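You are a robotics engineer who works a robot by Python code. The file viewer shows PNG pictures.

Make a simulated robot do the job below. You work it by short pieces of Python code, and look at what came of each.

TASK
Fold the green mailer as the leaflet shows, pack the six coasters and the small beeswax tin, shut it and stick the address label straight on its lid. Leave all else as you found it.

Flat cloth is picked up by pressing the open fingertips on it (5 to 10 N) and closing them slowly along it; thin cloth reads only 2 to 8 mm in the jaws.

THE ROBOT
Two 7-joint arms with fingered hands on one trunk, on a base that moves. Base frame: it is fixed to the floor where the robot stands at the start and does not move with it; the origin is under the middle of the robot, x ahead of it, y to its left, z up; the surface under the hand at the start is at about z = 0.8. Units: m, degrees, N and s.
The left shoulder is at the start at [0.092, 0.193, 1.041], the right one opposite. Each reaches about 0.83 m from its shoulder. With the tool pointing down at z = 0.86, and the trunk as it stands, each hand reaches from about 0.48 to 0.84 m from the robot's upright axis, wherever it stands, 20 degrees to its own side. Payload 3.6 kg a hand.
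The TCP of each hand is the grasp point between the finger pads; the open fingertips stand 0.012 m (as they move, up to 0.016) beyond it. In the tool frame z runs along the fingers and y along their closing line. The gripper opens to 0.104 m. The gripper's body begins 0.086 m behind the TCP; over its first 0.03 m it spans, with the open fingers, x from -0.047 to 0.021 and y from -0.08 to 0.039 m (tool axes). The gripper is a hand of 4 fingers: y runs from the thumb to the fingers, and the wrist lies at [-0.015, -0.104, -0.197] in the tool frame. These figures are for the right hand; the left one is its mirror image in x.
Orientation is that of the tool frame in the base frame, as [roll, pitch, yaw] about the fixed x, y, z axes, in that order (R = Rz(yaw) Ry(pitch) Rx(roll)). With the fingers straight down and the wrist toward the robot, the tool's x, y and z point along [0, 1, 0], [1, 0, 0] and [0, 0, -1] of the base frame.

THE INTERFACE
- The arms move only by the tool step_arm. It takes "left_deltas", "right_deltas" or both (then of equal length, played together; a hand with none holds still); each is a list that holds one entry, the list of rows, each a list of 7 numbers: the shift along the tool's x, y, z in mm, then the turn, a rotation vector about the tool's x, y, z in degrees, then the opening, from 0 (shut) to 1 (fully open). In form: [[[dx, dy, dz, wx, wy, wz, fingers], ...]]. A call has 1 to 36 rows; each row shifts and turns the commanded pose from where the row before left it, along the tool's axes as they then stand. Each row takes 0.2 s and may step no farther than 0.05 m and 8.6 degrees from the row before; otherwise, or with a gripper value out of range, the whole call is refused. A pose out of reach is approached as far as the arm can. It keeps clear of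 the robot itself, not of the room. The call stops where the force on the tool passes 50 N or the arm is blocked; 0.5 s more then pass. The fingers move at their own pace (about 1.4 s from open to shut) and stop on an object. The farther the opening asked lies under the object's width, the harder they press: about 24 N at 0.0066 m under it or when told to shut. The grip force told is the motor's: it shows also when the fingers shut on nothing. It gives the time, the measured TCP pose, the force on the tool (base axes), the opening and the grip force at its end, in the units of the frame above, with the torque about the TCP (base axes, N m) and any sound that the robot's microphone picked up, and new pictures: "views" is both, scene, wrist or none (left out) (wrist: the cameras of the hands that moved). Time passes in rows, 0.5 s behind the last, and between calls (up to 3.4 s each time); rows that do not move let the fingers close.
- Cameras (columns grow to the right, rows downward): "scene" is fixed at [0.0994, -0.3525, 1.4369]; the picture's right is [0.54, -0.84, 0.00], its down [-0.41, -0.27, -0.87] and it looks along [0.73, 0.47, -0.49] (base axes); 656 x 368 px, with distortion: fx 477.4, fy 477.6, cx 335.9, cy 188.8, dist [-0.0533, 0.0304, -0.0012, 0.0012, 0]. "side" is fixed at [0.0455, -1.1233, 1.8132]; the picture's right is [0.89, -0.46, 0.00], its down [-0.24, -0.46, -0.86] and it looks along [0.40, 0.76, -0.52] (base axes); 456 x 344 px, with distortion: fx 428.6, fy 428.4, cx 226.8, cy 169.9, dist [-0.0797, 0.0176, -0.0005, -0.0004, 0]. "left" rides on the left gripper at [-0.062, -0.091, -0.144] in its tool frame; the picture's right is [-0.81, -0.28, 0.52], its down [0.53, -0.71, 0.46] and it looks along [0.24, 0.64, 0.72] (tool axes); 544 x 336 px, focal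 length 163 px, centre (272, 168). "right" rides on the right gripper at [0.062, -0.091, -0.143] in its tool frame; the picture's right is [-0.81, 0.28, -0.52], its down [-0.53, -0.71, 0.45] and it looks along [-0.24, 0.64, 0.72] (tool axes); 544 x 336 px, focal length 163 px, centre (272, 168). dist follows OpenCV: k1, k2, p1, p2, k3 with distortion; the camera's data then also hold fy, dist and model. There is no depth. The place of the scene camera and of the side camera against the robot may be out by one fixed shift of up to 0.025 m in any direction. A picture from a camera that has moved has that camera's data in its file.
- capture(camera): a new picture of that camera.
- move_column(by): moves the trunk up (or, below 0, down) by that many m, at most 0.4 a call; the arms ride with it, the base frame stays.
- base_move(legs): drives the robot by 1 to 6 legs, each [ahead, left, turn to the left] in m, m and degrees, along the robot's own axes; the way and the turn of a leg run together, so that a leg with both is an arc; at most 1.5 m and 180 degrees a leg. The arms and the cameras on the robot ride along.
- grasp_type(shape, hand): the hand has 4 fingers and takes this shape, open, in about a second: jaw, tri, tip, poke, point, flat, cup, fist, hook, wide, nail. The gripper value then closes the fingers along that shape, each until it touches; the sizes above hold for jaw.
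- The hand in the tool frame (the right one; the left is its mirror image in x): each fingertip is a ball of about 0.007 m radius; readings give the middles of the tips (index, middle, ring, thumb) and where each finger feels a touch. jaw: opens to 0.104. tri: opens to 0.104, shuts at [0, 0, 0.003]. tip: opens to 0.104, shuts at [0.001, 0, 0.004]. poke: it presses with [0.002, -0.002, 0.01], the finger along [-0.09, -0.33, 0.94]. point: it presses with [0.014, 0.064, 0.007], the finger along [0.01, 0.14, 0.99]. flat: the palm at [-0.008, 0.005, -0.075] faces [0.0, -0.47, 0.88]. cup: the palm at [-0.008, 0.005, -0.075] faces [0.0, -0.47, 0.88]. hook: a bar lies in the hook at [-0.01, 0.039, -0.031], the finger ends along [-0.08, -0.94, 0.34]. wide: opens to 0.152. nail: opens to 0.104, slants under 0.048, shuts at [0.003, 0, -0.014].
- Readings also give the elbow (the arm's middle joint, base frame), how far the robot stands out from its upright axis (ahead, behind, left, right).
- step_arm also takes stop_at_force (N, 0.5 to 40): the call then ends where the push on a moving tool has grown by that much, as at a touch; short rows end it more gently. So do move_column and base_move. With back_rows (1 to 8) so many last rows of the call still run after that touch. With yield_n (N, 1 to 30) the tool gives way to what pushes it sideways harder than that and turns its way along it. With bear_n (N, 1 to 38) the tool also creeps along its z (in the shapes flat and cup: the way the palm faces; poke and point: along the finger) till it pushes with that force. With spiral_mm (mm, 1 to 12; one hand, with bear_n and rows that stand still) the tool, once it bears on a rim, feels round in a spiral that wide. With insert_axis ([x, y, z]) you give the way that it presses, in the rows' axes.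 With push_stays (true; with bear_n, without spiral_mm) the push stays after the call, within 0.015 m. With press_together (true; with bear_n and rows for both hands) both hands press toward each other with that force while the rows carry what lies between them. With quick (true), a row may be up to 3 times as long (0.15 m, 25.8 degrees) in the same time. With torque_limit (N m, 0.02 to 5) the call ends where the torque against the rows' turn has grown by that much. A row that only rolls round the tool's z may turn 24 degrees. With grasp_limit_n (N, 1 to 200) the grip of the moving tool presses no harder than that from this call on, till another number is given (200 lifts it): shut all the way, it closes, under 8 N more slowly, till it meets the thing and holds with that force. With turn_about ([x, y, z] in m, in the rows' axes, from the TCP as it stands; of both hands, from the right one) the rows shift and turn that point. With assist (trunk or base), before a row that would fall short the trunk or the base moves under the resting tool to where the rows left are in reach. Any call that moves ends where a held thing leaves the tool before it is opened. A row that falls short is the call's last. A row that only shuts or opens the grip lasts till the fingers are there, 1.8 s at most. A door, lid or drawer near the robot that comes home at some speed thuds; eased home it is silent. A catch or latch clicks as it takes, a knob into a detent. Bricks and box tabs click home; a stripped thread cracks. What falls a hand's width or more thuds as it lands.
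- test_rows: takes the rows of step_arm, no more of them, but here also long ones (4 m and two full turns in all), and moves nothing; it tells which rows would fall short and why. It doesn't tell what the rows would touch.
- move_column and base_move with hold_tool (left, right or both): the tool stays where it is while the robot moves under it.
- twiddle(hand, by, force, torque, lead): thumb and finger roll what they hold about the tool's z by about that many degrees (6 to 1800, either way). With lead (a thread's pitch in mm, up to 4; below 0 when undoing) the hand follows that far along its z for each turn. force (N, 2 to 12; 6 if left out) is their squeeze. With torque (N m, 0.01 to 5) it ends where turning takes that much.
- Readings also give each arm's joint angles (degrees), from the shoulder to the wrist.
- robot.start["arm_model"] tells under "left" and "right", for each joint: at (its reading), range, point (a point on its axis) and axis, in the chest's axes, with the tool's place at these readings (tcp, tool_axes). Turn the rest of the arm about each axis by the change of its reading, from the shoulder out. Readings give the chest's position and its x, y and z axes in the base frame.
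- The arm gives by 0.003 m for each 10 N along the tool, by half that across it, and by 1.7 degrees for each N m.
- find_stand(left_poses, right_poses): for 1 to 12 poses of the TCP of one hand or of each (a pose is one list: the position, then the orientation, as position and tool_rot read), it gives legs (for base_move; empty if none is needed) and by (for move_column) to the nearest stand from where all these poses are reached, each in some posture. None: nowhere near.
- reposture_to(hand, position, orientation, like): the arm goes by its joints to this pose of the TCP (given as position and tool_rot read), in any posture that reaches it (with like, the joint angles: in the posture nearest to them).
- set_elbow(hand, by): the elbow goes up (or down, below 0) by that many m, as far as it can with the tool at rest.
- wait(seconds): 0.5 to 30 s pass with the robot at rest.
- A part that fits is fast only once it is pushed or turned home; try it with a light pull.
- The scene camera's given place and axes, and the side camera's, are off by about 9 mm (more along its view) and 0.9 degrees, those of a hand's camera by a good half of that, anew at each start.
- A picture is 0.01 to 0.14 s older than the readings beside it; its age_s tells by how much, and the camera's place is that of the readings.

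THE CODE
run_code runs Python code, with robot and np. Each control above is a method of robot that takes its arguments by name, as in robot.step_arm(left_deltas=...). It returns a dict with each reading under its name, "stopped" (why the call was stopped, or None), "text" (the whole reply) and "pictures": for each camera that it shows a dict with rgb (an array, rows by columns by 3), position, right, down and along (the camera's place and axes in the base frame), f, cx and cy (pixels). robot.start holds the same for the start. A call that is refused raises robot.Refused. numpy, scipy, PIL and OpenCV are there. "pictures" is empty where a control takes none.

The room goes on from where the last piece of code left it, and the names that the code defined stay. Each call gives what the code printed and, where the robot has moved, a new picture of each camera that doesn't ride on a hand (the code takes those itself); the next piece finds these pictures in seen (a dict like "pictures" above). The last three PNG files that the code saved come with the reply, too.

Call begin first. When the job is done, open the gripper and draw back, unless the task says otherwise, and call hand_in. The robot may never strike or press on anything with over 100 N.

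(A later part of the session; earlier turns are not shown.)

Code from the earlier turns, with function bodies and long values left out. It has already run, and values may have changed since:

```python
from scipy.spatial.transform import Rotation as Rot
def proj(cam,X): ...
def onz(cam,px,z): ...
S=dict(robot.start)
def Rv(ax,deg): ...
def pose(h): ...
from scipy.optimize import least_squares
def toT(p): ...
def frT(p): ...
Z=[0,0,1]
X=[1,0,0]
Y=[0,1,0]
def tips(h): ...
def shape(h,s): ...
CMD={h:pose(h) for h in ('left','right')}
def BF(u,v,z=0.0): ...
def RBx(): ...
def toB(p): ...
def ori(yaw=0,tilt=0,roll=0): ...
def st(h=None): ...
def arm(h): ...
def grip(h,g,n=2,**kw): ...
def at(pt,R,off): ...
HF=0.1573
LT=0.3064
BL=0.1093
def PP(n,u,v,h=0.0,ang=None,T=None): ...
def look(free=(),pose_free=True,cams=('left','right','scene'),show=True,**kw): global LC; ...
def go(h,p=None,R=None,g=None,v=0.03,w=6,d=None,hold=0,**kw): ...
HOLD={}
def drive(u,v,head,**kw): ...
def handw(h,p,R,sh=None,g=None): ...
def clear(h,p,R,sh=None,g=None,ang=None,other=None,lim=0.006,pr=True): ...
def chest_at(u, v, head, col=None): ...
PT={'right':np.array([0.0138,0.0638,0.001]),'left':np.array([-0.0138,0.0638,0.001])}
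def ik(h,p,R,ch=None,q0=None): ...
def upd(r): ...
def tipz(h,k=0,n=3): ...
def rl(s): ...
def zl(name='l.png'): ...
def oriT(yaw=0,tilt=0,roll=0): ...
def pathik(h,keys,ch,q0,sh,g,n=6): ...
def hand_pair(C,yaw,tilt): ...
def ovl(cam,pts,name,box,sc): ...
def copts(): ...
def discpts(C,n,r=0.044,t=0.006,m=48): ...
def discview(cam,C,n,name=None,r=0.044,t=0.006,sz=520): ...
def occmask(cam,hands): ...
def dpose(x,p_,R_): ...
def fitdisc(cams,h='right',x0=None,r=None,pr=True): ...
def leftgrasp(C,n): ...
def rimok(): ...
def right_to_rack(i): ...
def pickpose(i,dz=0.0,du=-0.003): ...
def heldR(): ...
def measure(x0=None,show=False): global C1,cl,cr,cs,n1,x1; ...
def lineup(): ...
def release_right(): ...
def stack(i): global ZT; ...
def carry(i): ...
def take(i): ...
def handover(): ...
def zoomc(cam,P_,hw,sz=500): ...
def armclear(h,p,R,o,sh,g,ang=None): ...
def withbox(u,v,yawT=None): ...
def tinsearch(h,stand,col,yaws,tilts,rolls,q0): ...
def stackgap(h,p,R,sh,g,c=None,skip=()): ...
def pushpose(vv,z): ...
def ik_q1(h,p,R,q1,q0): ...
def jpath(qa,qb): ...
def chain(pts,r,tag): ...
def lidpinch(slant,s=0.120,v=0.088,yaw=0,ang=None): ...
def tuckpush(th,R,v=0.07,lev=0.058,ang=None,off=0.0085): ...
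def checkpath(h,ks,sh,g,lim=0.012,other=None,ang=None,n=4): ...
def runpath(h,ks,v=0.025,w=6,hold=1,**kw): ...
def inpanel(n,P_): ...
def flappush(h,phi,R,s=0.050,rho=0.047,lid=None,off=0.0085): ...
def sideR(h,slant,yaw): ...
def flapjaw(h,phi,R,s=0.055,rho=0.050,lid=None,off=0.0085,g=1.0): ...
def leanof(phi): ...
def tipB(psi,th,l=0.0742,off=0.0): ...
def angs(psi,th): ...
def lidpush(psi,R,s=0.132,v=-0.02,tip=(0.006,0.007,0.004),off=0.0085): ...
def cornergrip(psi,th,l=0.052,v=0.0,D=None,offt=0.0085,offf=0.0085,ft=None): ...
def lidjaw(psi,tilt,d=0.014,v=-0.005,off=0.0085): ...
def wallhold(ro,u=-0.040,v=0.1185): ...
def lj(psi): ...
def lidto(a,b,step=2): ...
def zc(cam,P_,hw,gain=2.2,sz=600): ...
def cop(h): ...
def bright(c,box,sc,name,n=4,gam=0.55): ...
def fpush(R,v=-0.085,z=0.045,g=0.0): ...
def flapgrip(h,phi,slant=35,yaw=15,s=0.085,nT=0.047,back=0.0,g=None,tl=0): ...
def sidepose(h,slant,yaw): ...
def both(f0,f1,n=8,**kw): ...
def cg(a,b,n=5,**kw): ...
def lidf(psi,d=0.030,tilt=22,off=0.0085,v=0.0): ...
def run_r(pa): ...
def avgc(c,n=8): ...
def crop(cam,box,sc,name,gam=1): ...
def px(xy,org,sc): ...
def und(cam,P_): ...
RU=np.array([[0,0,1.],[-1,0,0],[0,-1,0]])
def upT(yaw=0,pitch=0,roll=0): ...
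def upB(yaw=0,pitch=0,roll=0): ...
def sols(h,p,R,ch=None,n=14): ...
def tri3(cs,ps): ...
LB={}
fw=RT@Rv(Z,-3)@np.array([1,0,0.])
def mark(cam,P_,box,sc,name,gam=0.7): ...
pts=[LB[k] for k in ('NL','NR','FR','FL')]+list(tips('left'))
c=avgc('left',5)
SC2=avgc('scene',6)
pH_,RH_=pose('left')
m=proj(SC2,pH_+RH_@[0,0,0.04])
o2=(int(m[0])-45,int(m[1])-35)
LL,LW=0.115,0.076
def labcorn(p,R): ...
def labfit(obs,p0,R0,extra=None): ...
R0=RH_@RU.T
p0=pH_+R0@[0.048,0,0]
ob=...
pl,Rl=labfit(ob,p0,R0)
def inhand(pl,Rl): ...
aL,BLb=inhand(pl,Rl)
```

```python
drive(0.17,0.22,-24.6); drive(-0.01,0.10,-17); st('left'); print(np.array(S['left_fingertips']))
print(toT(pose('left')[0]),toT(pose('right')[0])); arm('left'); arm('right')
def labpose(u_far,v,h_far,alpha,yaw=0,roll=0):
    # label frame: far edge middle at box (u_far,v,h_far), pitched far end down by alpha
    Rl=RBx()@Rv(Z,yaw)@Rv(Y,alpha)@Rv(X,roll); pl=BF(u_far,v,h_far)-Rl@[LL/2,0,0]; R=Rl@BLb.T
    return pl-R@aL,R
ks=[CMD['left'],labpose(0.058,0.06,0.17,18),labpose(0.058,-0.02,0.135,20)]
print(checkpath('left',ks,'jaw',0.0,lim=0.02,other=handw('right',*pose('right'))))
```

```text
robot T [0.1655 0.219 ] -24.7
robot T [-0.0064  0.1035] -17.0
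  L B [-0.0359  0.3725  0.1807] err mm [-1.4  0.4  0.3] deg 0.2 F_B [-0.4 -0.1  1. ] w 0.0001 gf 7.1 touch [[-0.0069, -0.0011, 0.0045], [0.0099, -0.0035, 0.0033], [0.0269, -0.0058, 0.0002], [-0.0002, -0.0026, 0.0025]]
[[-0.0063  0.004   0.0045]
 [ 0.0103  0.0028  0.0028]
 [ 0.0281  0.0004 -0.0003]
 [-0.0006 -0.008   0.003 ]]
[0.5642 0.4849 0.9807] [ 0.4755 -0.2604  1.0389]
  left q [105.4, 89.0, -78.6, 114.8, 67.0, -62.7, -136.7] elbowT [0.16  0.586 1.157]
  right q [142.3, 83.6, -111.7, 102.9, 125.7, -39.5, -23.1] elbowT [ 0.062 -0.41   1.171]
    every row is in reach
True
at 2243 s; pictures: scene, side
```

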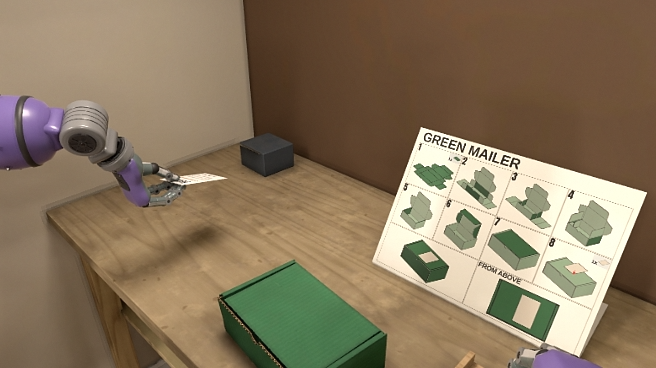

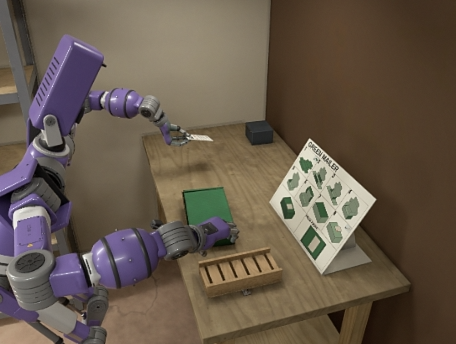

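```python
runpath('left',ks,v=0.015,w=3,hold=3); st('left'); arm('left')
shape('right','poke'); print(PT['right'],np.array(S['right_fingertips']))
pP,RP=labpose(0.0585,-0.02,0.083,24); othL=handw('left',pP,RP,'jaw',0.0); clear('left',pP,RP,'jaw',0.0,lim=0.015)
for y in (30,50,70):
    for t in (10,25):
        for ro in (0,15):
            R=ori(y,t,ro); p=at(BF(0.046,-0.02,0.096),R,PT['right']); q,e,o=ik('right',p,R); print(y,t,ro,q.round(0),round(e,1),end=''); clear('right',p,R,'poke',None,other=othL,lim=0.03)
```

```text
L B [-0.0415 -0.0191  0.1701] err mm [-0.5  0.2  0.8] deg 0.2 F_B [ 0.1 -0.1 -0.1] w 0.0001 gf 7.0 touch [[-0.0067, -0.0003, 0.0035], [0.0088, -0.0029, 0.0033], [0.0256, -0.0058, -0.0005], [-0.0002, -0.0021, 0.0036]]
  left q [112.5, 27.0, -86.6, 119.8, 57.4, -101.6, -95.9] elbowT [0.388 0.366 1.129]
[0.0138 0.0638 0.001 ] [[ 0.0026  0.0037  0.0039]
 [-0.0091 -0.004  -0.0424]
 [-0.0258 -0.0071 -0.0484]
 [ 0.0113  0.001  -0.036 ]]
    middle/F:13
30 10 0 [112.  32. -99. 108.  37. -52.  66.] 0.0    cam/other:-35 wrist/other:-8 index/lid:-7 index_tip/lid:-6 thumb/other:3 thumb_tip/other:10 thenar/other:11 thumb/lid:15 flange/other:15 palm/other:18 index/other:23 curl/other:25 curl/lid:26 curl_tip/other:27 index_tip/other:28
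30 10 15 [107.  37. -95. 103.  50. -37.  57.] 0.0    cam/other:-18 index/lid:-8 index_tip/lid:-7 thumb/other:10 thumb/lid:12 curl/lid:15 thumb_tip/other:19 thenar/other:20 curl/dr:21 curl/sr:21 curl/ir:21 curl/or:26 index/other:27 index_tip/other:30
30 25 0 [ 96.  36. -92. 111.   8. -49.  75.] 0.0    index/lid:-8 thumb/lid:-7 cam/other:2 thenar/lid:4 index_tip/lid:5 thumb/other:5 thumb_tip/other:7 curl/lid:8 thenar/other:11 thenar/tuck:16 thenar/dr:16 thumb_tip/lid:17 curl/dr:18 thenar/ir:18 thenar/sr:19 index/other:19 thumb/tuck:20 thumb/dr:20 curl/sr:20 curl/ir:20 curl/other:20 palm/other:20 thenar/F:21 curl_tip/other:21 thumb/sr:22 thumb/ir:22 thenar/eFr:23 thumb/F:24 thenar/or:24 curl_tip/lid:25 curl/or:25 wrist/other:25 thumb/eFr:26 flange/other:26 thumb/or:27 curl_tip/sr:27 curl_tip/ir:27 curl_tip/dr:28
30 25 15 [ 125.   31. -131.  106.  161.   29.  -44.] 0.0    thumb/lid:-8 index/lid:-8 curl/lid:-2 thenar/lid:0 thenar/dr:6 thenar/ir:7 index_tip/lid:8 curl/dr:8 thenar/sr:8 thumb/dr:10 curl/sr:10 curl/ir:10 thumb/ir:11 thenar/eFr:12 thumb/sr:12 thenar/or:13 curl_tip/sr:13 cam/other:13 thumb_tip/lid:14 curl_tip/lid:14 curl_tip/ir:14 curl/or:15 thumb/eFr:16 curl_tip/dr:16 thumb/other:16 thumb/or:17 curl_tip/or:17 thumb_tip/other:18 thenar/tuck:21 curl/eKr:21 thenar/other:23 thumb/tuck:24 thenar/F:27 curl/eFr:28 index/other:28
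50 10 0 [110.  36. -96.  98.  64. -35.  23.] 0.0    index_tip/lid:-7 index/lid:-7 cam/other:8 thumb/lid:15 thumb/dr:22 thumb/sr:23 thumb/ir:23 index/dr:25 curl/lid:26 index_tip/dr:26 thumb/or:28 curl/sr:28 curl/dr:29 curl/ir:29 index/ir:30
50 10 15 [108.  35. -95.  87. 101. -32.  -5.] 0.0    index/lid:-8 index_tip/lid:-7 thumb/lid:12 curl/lid:14 curl/dr:17 curl/sr:17 curl/ir:17 thumb/dr:18 thumb/sr:18 thumb/ir:19 curl/or:21 thumb/or:23 curl/K:24 curl/eKr:25 index_tip/dr:26 index/dr:26 thenar/sr:27 thenar/or:28 thenar/ir:29
50 25 0 [ 123.   34. -126.  100.  161.   15.  -65.] 0.0    thumb/lid:-8 index/lid:-8 thenar/sr:0 thenar/or:2 thumb/sr:2 thenar/ir:2 thumb/ir:2 thumb/dr:3 thenar/lid:4 index_tip/lid:5 thumb/or:5 thenar/dr:6 curl/lid:8 thenar/eFr:9 curl/dr:11 thumb/eFr:12 curl/sr:12 curl/ir:12 thumb_tip/lid:16 curl/or:17 curl/eKr:20 curl_tip/sr:22 curl_tip/ir:24 curl_tip/lid:25 thumb/eKr:25 curl_tip/or:25 curl_tip/dr:26 thumb_tip/dr:27 index/dr:28 index_tip/dr:29 thumb_tip/sr:29 thumb_tip/ir:29 curl/K:30
50 25 15 [100.  39. -93.  89. 116. -16. -30.] 0.0    thumb/lid:-8 index/lid:-8 curl/lid:-3 thenar/sr:-3 thumb/sr:-3 thumb/ir:-3 thumb/dr:-2 thenar/or:-2 thumb/or:0 thenar/ir:0 curl/dr:3 curl/ir:4 thenar/lid:5 curl/sr:5 thenar/dr:6 index_tip/lid:8 curl/or:9 thenar/eFr:10 thumb/eFr:11 curl_tip/sr:11 curl/eKr:12 thumb_tip/lid:13 curl_tip/or:13 curl_tip/ir:13 curl_tip/lid:14 curl/K:16 curl_tip/dr:16 thumb/eKr:18 curl_tip/eKr:20 thumb_tip/dr:21 thumb_tip/ir:22 thumb_tip/sr:23 thenar/eKr:24 thumb_tip/or:27 index/dr:29 index_tip/dr:30
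70 10 0 [112.  32. -98.  80. 113. -36. -36.] 0.0    index/lid:-8 index_tip/lid:-7 thumb/lid:14 thumb/sr:15 thumb/dr:16 thumb/ir:16 index/dr:18 index_tip/dr:19 thumb/or:19 index_tip/ir:23 index/ir:23 thumb/eKr:24 index/sr:24 curl/lid:25 index_tip/sr:25 index/eKr:26 index_tip/eKr:27 curl/K:28 curl/dr:28 curl/sr:28 index/K:29 index_tip/or:29 index/or:29 curl/ir:29 index_tip/K:30
70 10 15 [107.  25. -89.  61. 128. -54. -48.] 0.0    index_tip/lid:-7 index/lid:-7 thumb/lid:11 thumb/sr:12 thumb/dr:13 thumb/ir:13 curl/lid:14 curl/K:16 thumb/or:16 curl/dr:18 index_tip/dr:19 index/dr:19 curl/sr:19 curl/ir:19 thumb/eKr:21 curl/or:23 index/ir:23 index_tip/ir:24 curl/eKr:25 index_tip/sr:25 index/sr:25 index_tip/eKr:27 index/eKr:27 index/K:28 thenar/sr:29 thenar/or:30 index/or:30
70 25 0 [100.  36. -88.  80. 128. -28. -60.] 0.0    thumb/lid:-8 index/lid:-8 thumb/sr:-5 thumb/ir:-5 thumb/dr:-4 thumb/or:-2 index_tip/lid:6 thumb/eKr:6 thenar/or:6 thenar/sr:6 curl/lid:7 thenar/ir:10 curl/dr:11 curl/sr:12 curl/ir:12 curl/K:13 thenar/lid:16 thumb_tip/lid:16 thenar/dr:16 curl/or:17 thenar/eKr:18 curl/eKr:18 thumb_tip/dr:20 thumb_tip/sr:20 thumb_tip/ir:21 index_tip/dr:22 index/dr:22 curl_tip/sr:22 curl_tip/lid:24 curl_tip/or:24 curl_tip/ir:24 thumb_tip/or:25 thumb/eFr:26 curl_tip/dr:26 thenar/eFr:27 index_tip/K:28 index/K:28 index_tip/ir:28 index/ir:28 thumb_tip/eKr:29 curl_tip/eKr:30
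70 25 15 [101.  28. -91.  60. 149. -47. -72.] 0.0    thumb/lid:-8 index/lid:-8 thumb/ir:-8 thumb/dr:-7 thumb/sr:-7 thumb/or:-5 curl/lid:-3 curl/K:0 thumb/eKr:1 curl/dr:4 thenar/or:6 thenar/sr:6 curl/sr:6 curl/ir:6 index_tip/lid:8 curl/or:10 curl_tip/sr:11 thenar/ir:11 curl/eKr:12 thumb_tip/lid:13 curl_tip/lid:13 thenar/eKr:13 curl_tip/or:13 curl_tip/ir:13 curl_tip/K:15 curl_tip/dr:15 thenar/dr:16 thumb_tip/dr:16 thenar/lid:17 thumb_tip/sr:17 thumb_tip/ir:17 curl_tip/eKr:18 thumb_tip/or:21 index/dr:23 index/K:24 index_tip/dr:24 thumb_tip/eKr:25 index_tip/K:29 index/ir:29 index_tip/ir:30
at 2251 s; pictures: scene, side
```

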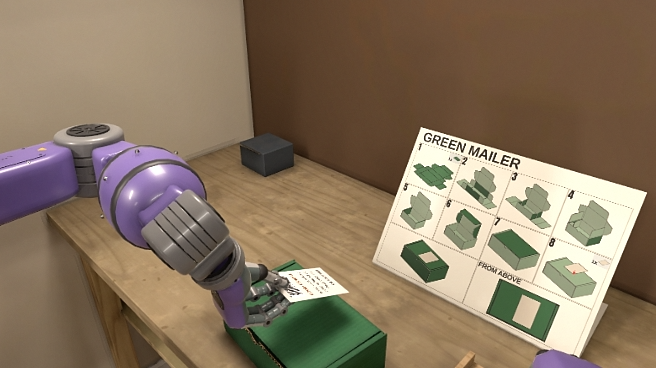

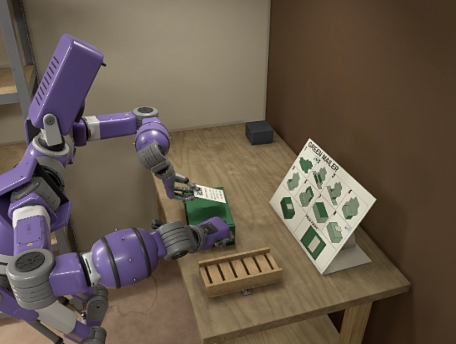

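```python
shape('right','point'); print(np.array(S['right_fingertips']))
pQ,RQ=labpose(0.0585,-0.02,0.083,24); 
for y,t,ro in ((50,10,10),(60,10,0),(60,15,10),(60,20,0),(70,15,0),(60,5,15),(45,15,20)):
    R=ori(y,t,ro); p=at(BF(0.046,-0.02,0.096),R,PT['right']); q,e,o=ik('right',p,R); Pw,r,tg=handw('right',p,R,'point',None)
    dO=((np.linalg.norm(Pw[:,None]-othL[0],axis=-1)-othL[1]).min(1)-r); 
    print(y,t,ro,q.round(0),round(e,1),'other %.3f %s'%(dO.min(),tg[dO.argmin()]),end=''); clear('right',p,R,'point',None,lim=0.015)
```

```text
[[ 0.0142  0.0672 -0.0021]
 [-0.0101 -0.0067 -0.0545]
 [-0.025  -0.0107 -0.0574]
 [ 0.0173  0.0318 -0.0275]]
50 10 10 [104.  36. -88.  91.  84. -36.   5.] 0.0 other 0.037 cam    index/lid:6 index_tip/lid:7
60 10 0 [108.  35. -92.  90.  86. -35.  -7.] 0.0 other 0.046 thumb    index/lid:6 index_tip/lid:7
60 15 10 [ 110.   34. -100.   82.  121.  -29.  -34.] 0.0 other 0.050 thumb    index/lid:6 index_tip/lid:7 thumb/lid:12 curl/lid:12
60 20 0 [ 109.   38. -100.   92.   93.  -17.  -13.] 0.0 other 0.047 thumb    index/lid:6 thumb/lid:7 index_tip/lid:7 curl/lid:14
70 15 0 [108.  34. -94.  81. 115. -33. -42.] 0.0 other 0.055 thumb    index/lid:6 index_tip/lid:7 thumb/lid:12
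60 5 15 [109.  30. -91.  74. 114. -46. -25.] 0.0 other 0.052 thumb    index/lid:6 index_tip/lid:7
45 15 20 [ 108.   38. -100.   89.  107.  -21.   -6.] 0.0 other 0.039 thumb    curl/lid:5 index/lid:6 index_tip/lid:7 curl/dr:8 curl/sr:10 curl/ir:10 thumb/lid:12 curl/or:15
at 2252 s; pictures: scene, side
```

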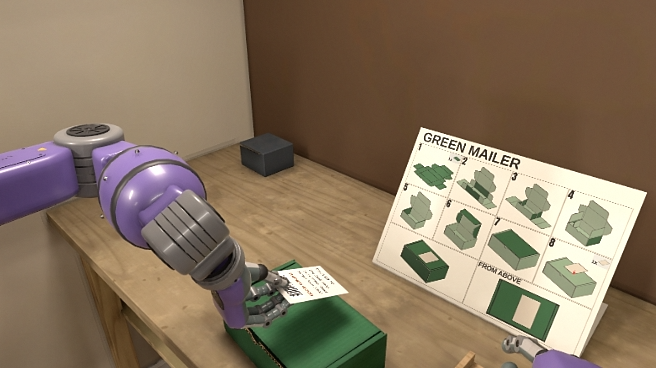

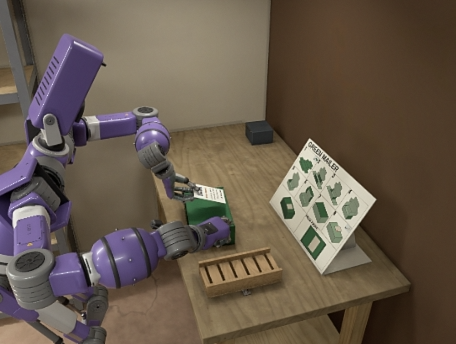

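```python
grip('right',1.0,3); print(np.array(S['right_fingertips'])); PTr=np.array(S['right_fingertips'])[0]
RF=ori(60,7,8)
def fing(u,v,z,R=None): R=RF if R is None else R; return at(BF(u,v,z),R,PTr),R
ks=[CMD['right'],fing(0.08,-0.20,0.20),fing(0.075,-0.10,0.15)]
if checkpath('right',ks,'point',1.0,lim=0.03,other=handw('left',*pose('left'))): runpath('right',ks,v=0.02,w=5,hold=3)
def labnow():
    p,R=pose('left'); return p+R@aL,R@BLb
def labshow(pl=None,Rl=None,gam=0.8):
    global LC,BOXES
    LC={k:avgc(k,4) for k in ('left','right','scene')}; BOXES={}
    if pl is None: pl,Rl=labnow()
    C=labcorn(pl,Rl); lid=[PP('lid',s_,v_,-0.0015) for s_ in (HF,LT) for v_ in (-BL,BL)]
    for k,nm in (('left','a'),('right','b'),('scene','c')):
        q=proj(LC[k],np.array(list(C)+lid)); lo=np.maximum(q.min(0)-12,0).astype(int); hi=np.minimum(q.max(0)+12,LC[k]['rgb'].shape[1::-1]).astype(int); sc=int(min(1250/(hi[0]-lo[0]),950/(hi[1]-lo[1])))
        BOXES[k]=(tuple(lo),sc); mark(LC[k],list(C)+lid,(lo[0],lo[1],hi[0],hi[1]),sc,nm+'.png',gam)
labshow(); print(BOXES)
```

```text
[[ 0.0142  0.0631 -0.0002]
 [-0.0099 -0.0072 -0.0576]
 [-0.0249 -0.01   -0.063 ]
 [ 0.0184  0.0306 -0.0273]]
    every row is in reach
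{'left': ((np.int64(192), np.int64(88)), 5), 'right': ((np.int64(128), np.int64(49)), 6), 'scene': ((np.int64(212), np.int64(250)), 7)}
at 2257 s; pictures: scene, side, a.png, b.png, c.png
```

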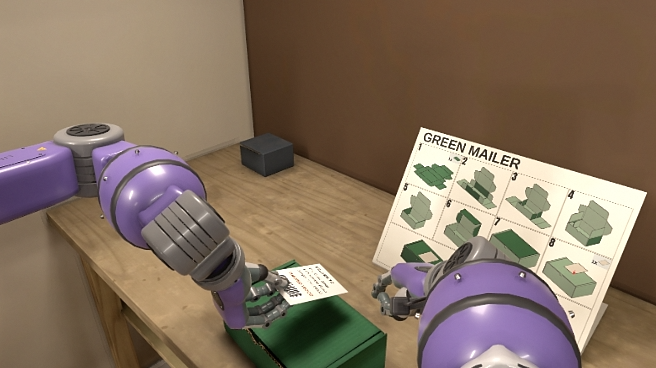

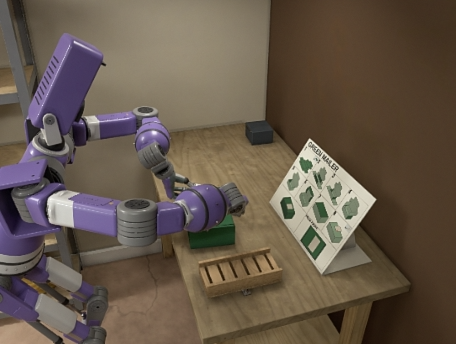

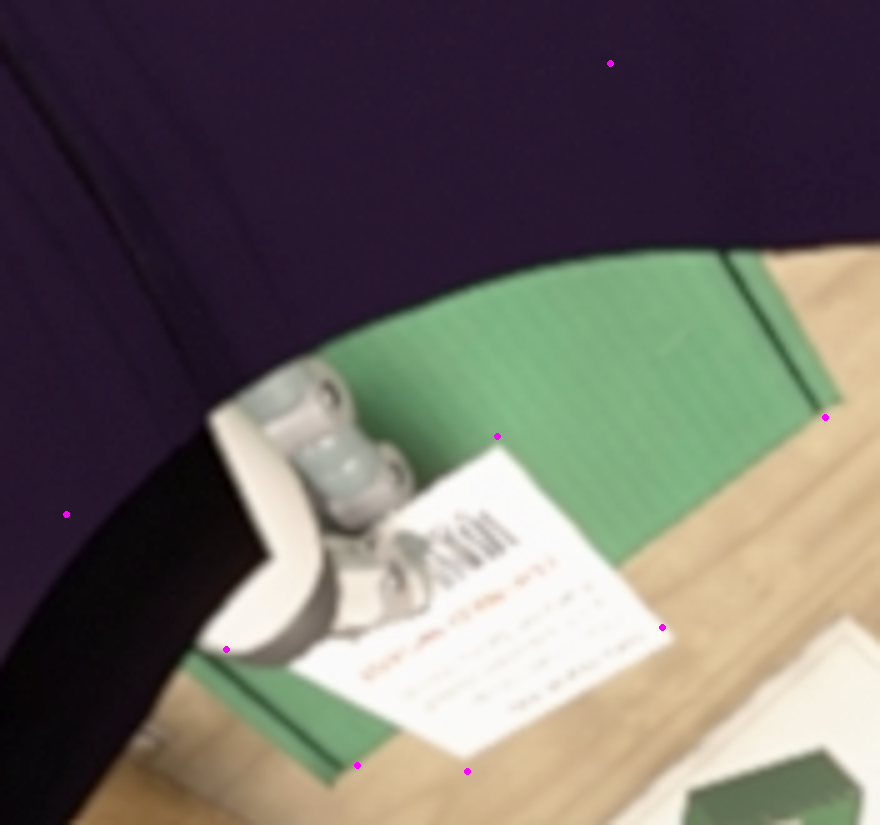

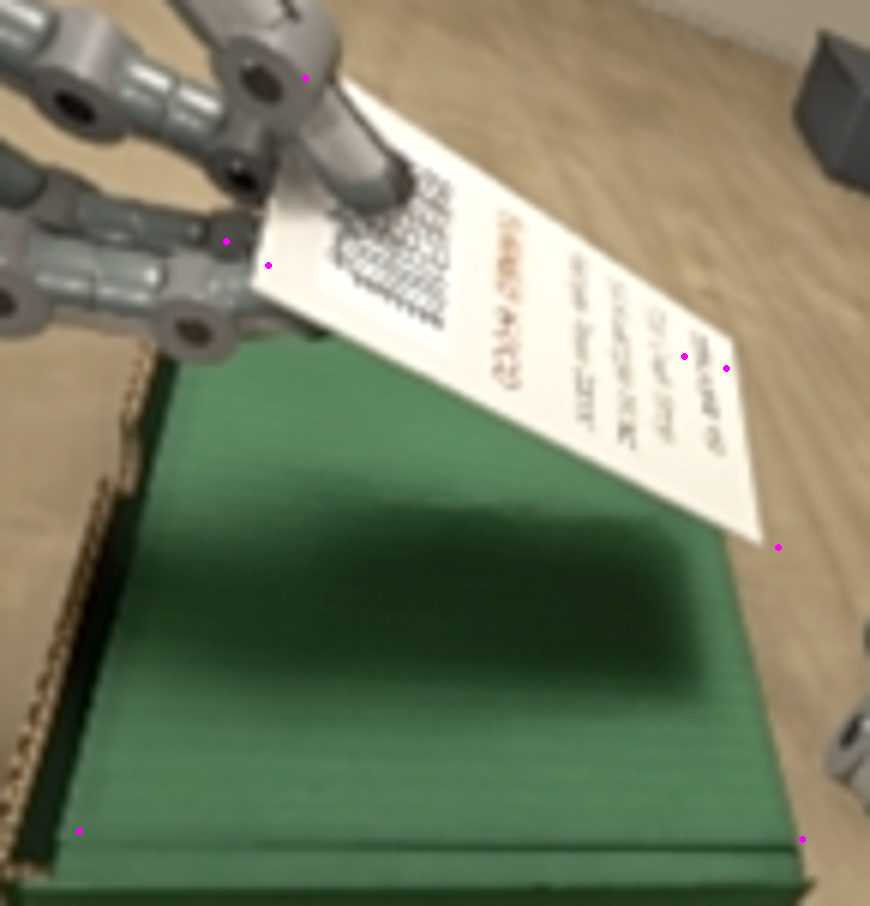

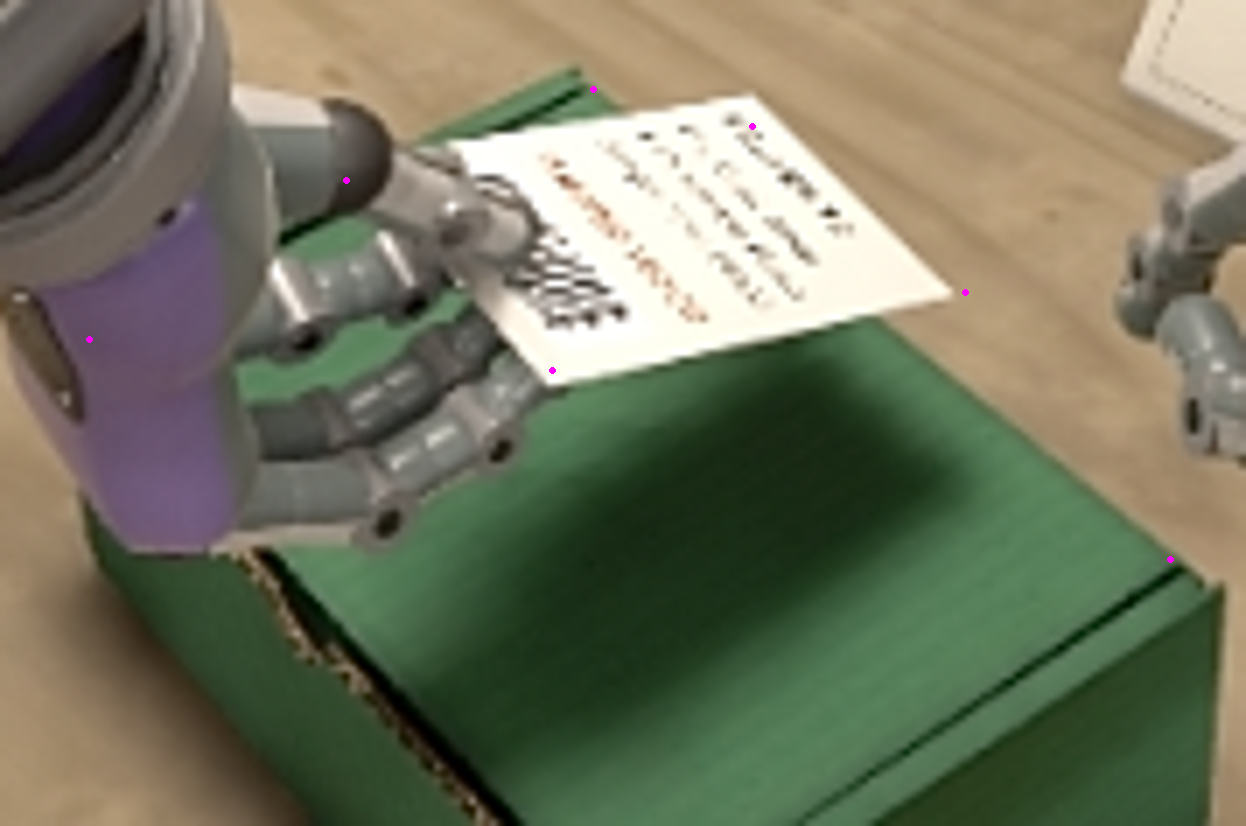

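```python
def P2(k,xy): return px(xy,BOXES[k][0],BOXES[k][1])
ob=[(LC['left'],0,P2('left',(499,444))),(LC['left'],3,P2('left',(676,636))),(LC['left'],2,P2('left',(465,759))),(LC['right'],1,P2('right',(251,288))),(LC['right'],2,P2('right',(765,546))),(LC['right'],3,P2('right',(733,336))),(LC['scene'],1,P2('scene',(551,387))),(LC['scene'],2,P2('scene',(953,293))),(LC['scene'],3,P2('scene',(752,94)))]
pl,Rl=labfit(ob,*labnow()); aL,BLb=inhand(pl,Rl); print([toB(x) for x in labcorn(pl,Rl)],Rot.from_matrix(RBx().T@Rl).as_euler('ZYX',degrees=True).round(1))
zl=0.8825
for k,ps in (('right',[(180,360),(56,847),(797,850),(722,535)]),('left',[(820,412),(343,770),(722,250),(203,655)]),('scene',[(592,88),(1183,567),(262,548),(525,822),(805,820)])):
    print(k,[toB(onz(LC[k],P2(k,q),zl))[:2].tolist() for q in ps])
upd(robot.wait(seconds=0.5)); st('left'); print(np.array(S['left_fingertips']))
```

```text
res [-0.2  0.5  0.5  0.6  0.8  0.1  0.1 -0.4  0.5 -0.2  0.   1.  -0.8  0.8 -0.1  0.4 -0.8  0.5]
centre in tool [ 0.8 -7.3 44.8] ypr rel [-0.1 -6.5 -2.9]
[array([-0.052 ,  0.0167,  0.1805]), array([-0.0531, -0.0587,  0.1713]), array([ 0.0557, -0.0559,  0.1342]), array([0.0569, 0.0195, 0.1434])] [ 1.5 18.8  7.3]
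right [[-0.07828282422896182, 0.040657716905295856], [-0.07743349457623912, -0.11361896815843735], [0.07270285597301644, -0.11177662645797894], [0.07285093246102181, 0.008442837001610849]]
left [[0.07201087564772661, 0.10907859699430353], [0.07255767210100414, -0.11534295833805865], [-0.004335155651993066, 0.10880993767745141], [-0.004902695986370842, -0.11574794266199086]]
scene [[0.07529567801674429, 0.11153975035213833], [0.07578373593456218, -0.11165420684482098], [-0.07853571614096547, 0.02212770749408985], [-0.07640243415685215, -0.07751539355388057], [-0.03215765327558459, -0.11303474026055878]]
  L B [-0.0417 -0.0194  0.17  ] err mm [-0.7 -0.1  0.7] deg 0.3 F_B [-0.   0.4 -0.1] w 0.0001 gf 7.0 touch [[-0.0072, -0.0014, 0.0038], [0.0095, -0.002, 0.003], None, [-0.0001, -0.0019, 0.0033]]
[[-0.0076  0.0042  0.0048]
 [ 0.0115  0.0045  0.0032]
 [ 0.0278  0.004   0.0002]
 [-0.0006 -0.008   0.003 ]]
at 2257 s; pictures: scene, side
```

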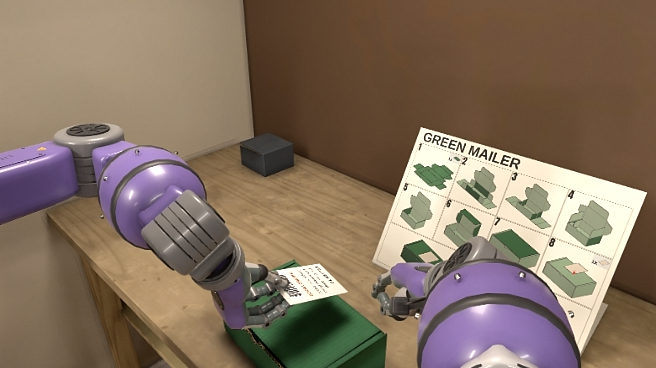

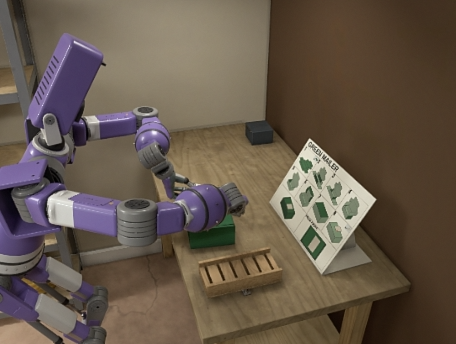

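```python
UF,VF=0.055,-0.022
p,R=labpose(UF,VF,0.081,25); clear('left',p,R,'jaw',0.0,lim=0.02)
go('left',*labpose(UF,VF,0.095,25),v=0.005,w=2,hold=4); st('left'); arm('left'); print(np.array(S['left_fingertips']))
labshow(); print(BOXES)
```

```text
middle/F:14 middle/lid:17 middle/tuck:18 ring/F:20
  L B [-0.0392 -0.0219  0.1377] err mm [-0.1 -0.8  1.1] deg 0.4 F_B [ 0.2  0.5 -0.4] w 0.0001 gf 6.8 touch [[-0.0068, -0.0018, 0.0037], [0.0098, -0.0019, 0.0021], None, [-0.0007, -0.0021, 0.0037]]
  left q [107.9, 29.7, -84.3, 116.6, 60.2, -94.3, -97.9] elbowT [0.381 0.377 1.11 ]
[[-0.0076  0.0042  0.0048]
 [ 0.0106  0.0025  0.0031]
 [ 0.0278  0.004   0.0002]
 [-0.0008 -0.0079  0.002 ]]
{'left': ((np.int64(196), np.int64(85)), 5), 'right': ((np.int64(128), np.int64(74)), 7), 'scene': ((np.int64(212), np.int64(250)), 7)}
at 2259 s; pictures: scene, side, a.png, b.png, c.png
```

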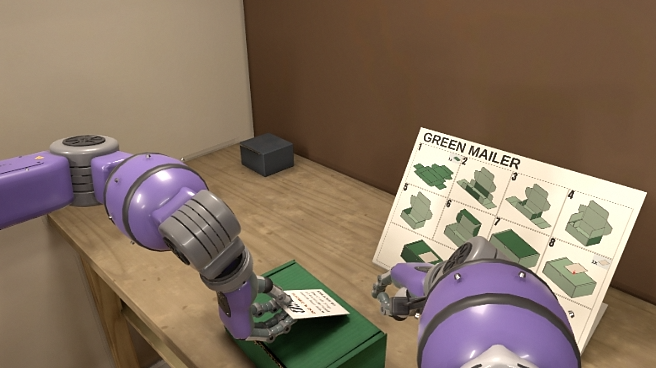

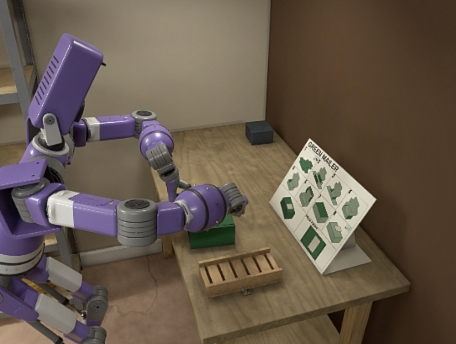

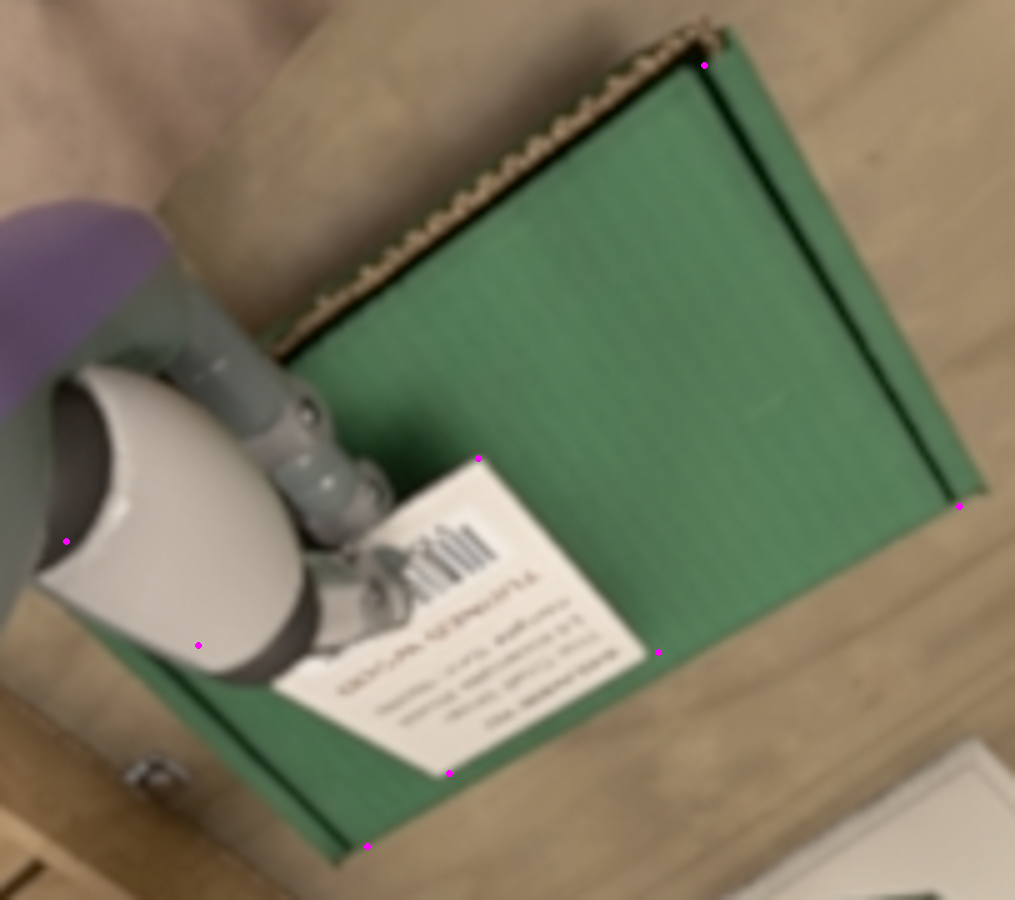

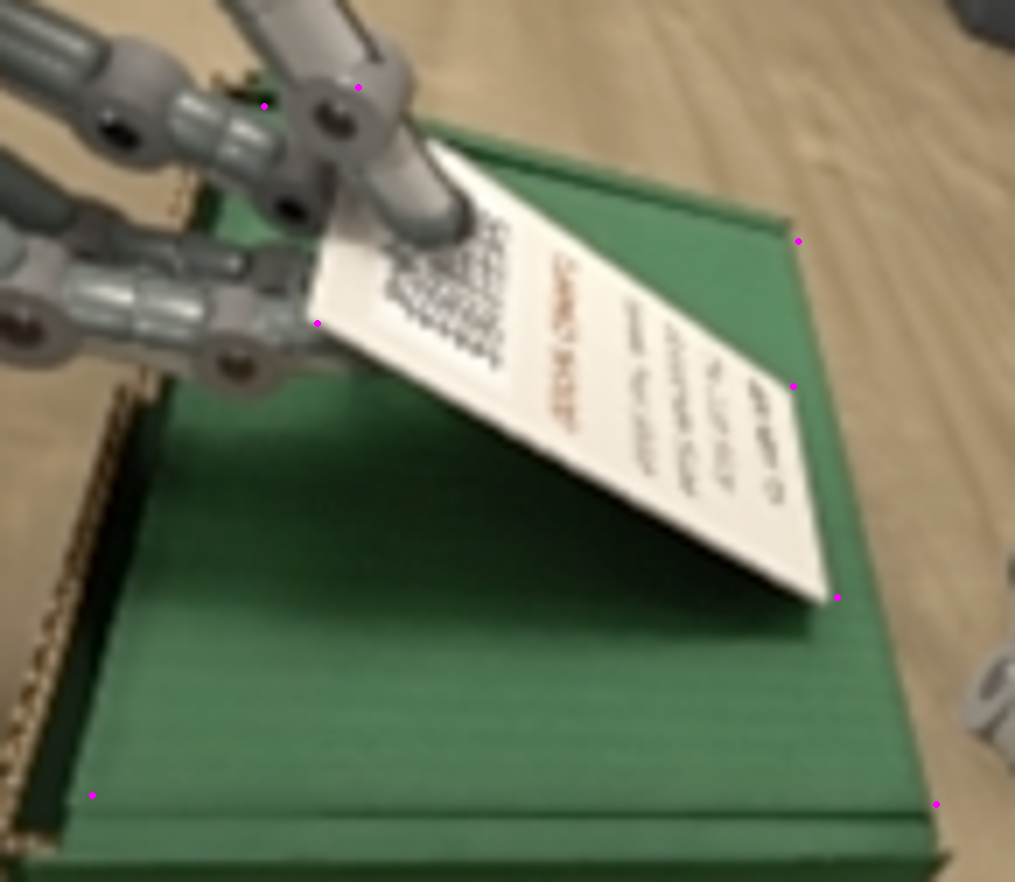

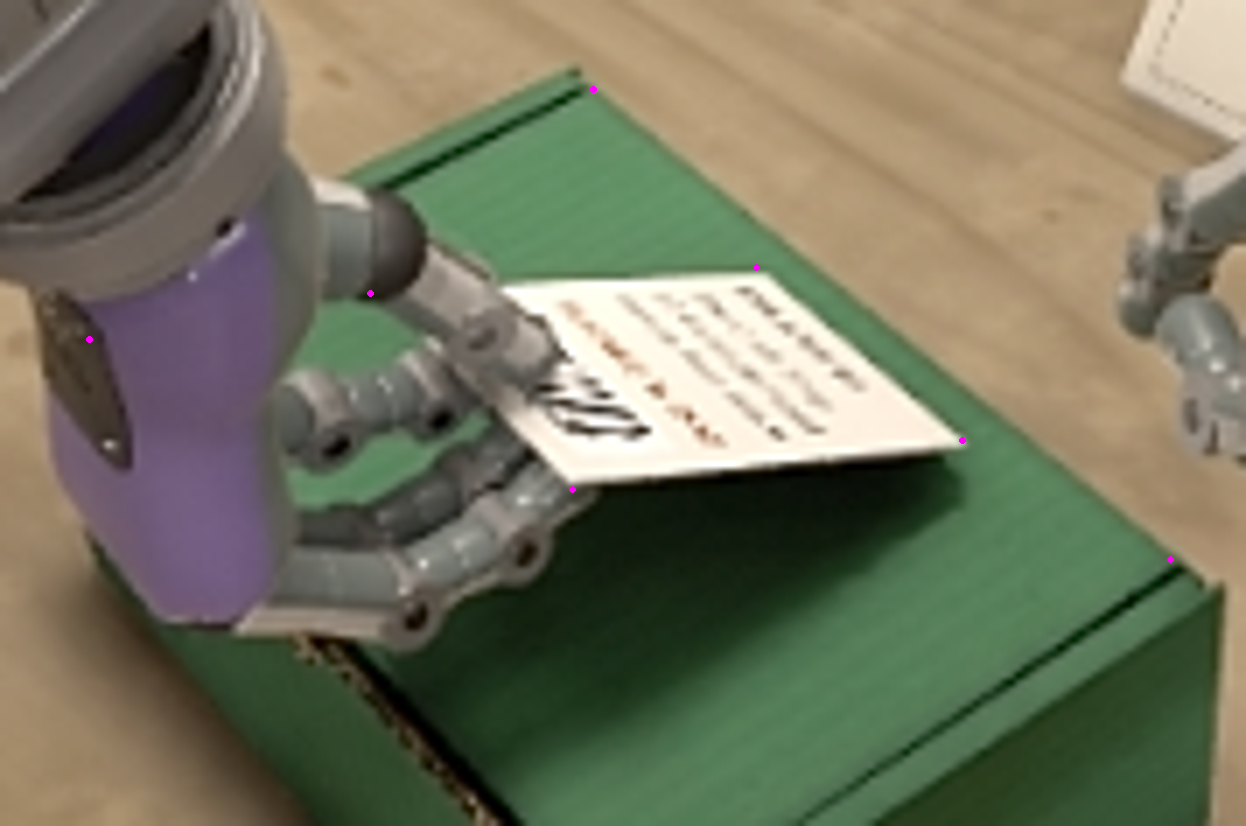

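```python
ob=[(LC['left'],0,P2('left',(481,457))),(LC['left'],3,P2('left',(649,655))),(LC['left'],2,P2('left',(439,779))),(LC['right'],1,P2('right',(306,319))),(LC['right'],2,P2('right',(831,604))),(LC['right'],3,P2('right',(793,390))),(LC['scene'],1,P2('scene',(574,486))),(LC['scene'],2,P2('scene',(966,447))),(LC['scene'],3,P2('scene',(762,273)))]
pl,Rl=labfit(ob,*labnow()); aL,BLb=inhand(pl,Rl); print([toB(x) for x in labcorn(pl,Rl)],Rot.from_matrix(RBx().T@Rl).as_euler('ZYX',degrees=True).round(1))
for k,ps in (('right',[(172,400),(68,812),(932,818),(790,238)]),('left',[(955,502),(352,850),(695,65),(290,368)])):
    print(k,[toB(onz(LC[k],P2(k,q),zl))[:2].round(4).tolist() for q in ps])
p,R=labpose(UF,VF,0.082,22); clear('left',p,R,'jaw',0.0,lim=0.02)
go('left',*labpose(UF,VF,0.087,22.5),v=0.002,w=1,hold=3); st('left')
ks=[CMD['right'],fing(0.055,-0.06,0.135),fing(0.045,VF,0.112)]
if checkpath('right',ks,'point',1.0,lim=0.02,other=handw('left',*pose('left'))): runpath('right',ks,v=0.008,w=5,hold=3)
st(); print(toB(tips('right')[0])); labshow(); print(BOXES)
```

```text
res [-0.6  0.3  0.3  0.1  0.3 -0.5  0.4 -0.4  0.5 -0.1  0.2  0.5 -1.   0.3 -0.1 -0.   0.1  0.3]
centre in tool [ 2.2 -7.3 44.1] ypr rel [-1.3 -6.5 -3.1]
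[array([-0.049 ,  0.0152,  0.1445]), array([-0.0507, -0.0608,  0.1459]), array([ 0.0533, -0.0641,  0.097 ]), array([0.055 , 0.0119, 0.0956])] [-1.8 25.2 -1.1]
right [[-0.0778, -0.0145], [-0.0772, -0.1133], [0.0731, -0.112], [0.0721, 0.1123]]
left [[0.0732, 0.1092], [0.0733, -0.1155], [-0.0766, 0.1071], [-0.0767, -0.0204]]
    middle/F:7 middle/lid:11 middle/tuck:12 ring/F:13 index/F:15 ring/lid:15 index/lid:17 ring/tuck:17 index/tuck:18
  L B [-0.0409 -0.0219  0.1245] err mm [-0.6 -1.2  0.5] deg 0.4 F_B [-0.4 -0.2 -0.4] w 0.0001 gf 7.0 touch [[-0.0078, -0.0011, 0.0042], [0.0096, -0.0024, 0.0023], None, [-0.001, -0.0025, 0.0026]]
    every row is in reach
  L B [-0.0409 -0.0208  0.125 ] err mm [-0.7 -0.1  1. ] deg 0.3 F_B [0.1 0.2 0.1] w 0.0001 gf 7.2 touch [[-0.0068, -0.0009, 0.0041], [0.01, -0.0019, 0.0017], None, [-0.0012, -0.0027, 0.0032]]
  R B [ 0.0267 -0.0828  0.1022] err mm [0.8 0.2 0. ] deg 0.2 F_B [-0.  -0.1 -0.1] w 0.0001 gf 0.0 touch None
[ 0.0456 -0.0217  0.1119]
{'left': ((np.int64(190), np.int64(87)), 5), 'right': ((np.int64(146), np.int64(83)), 5), 'scene': ((np.int64(212), np.int64(250)), 7)}
at 2265 s; pictures: scene, side, a.png, b.png, c.png
```

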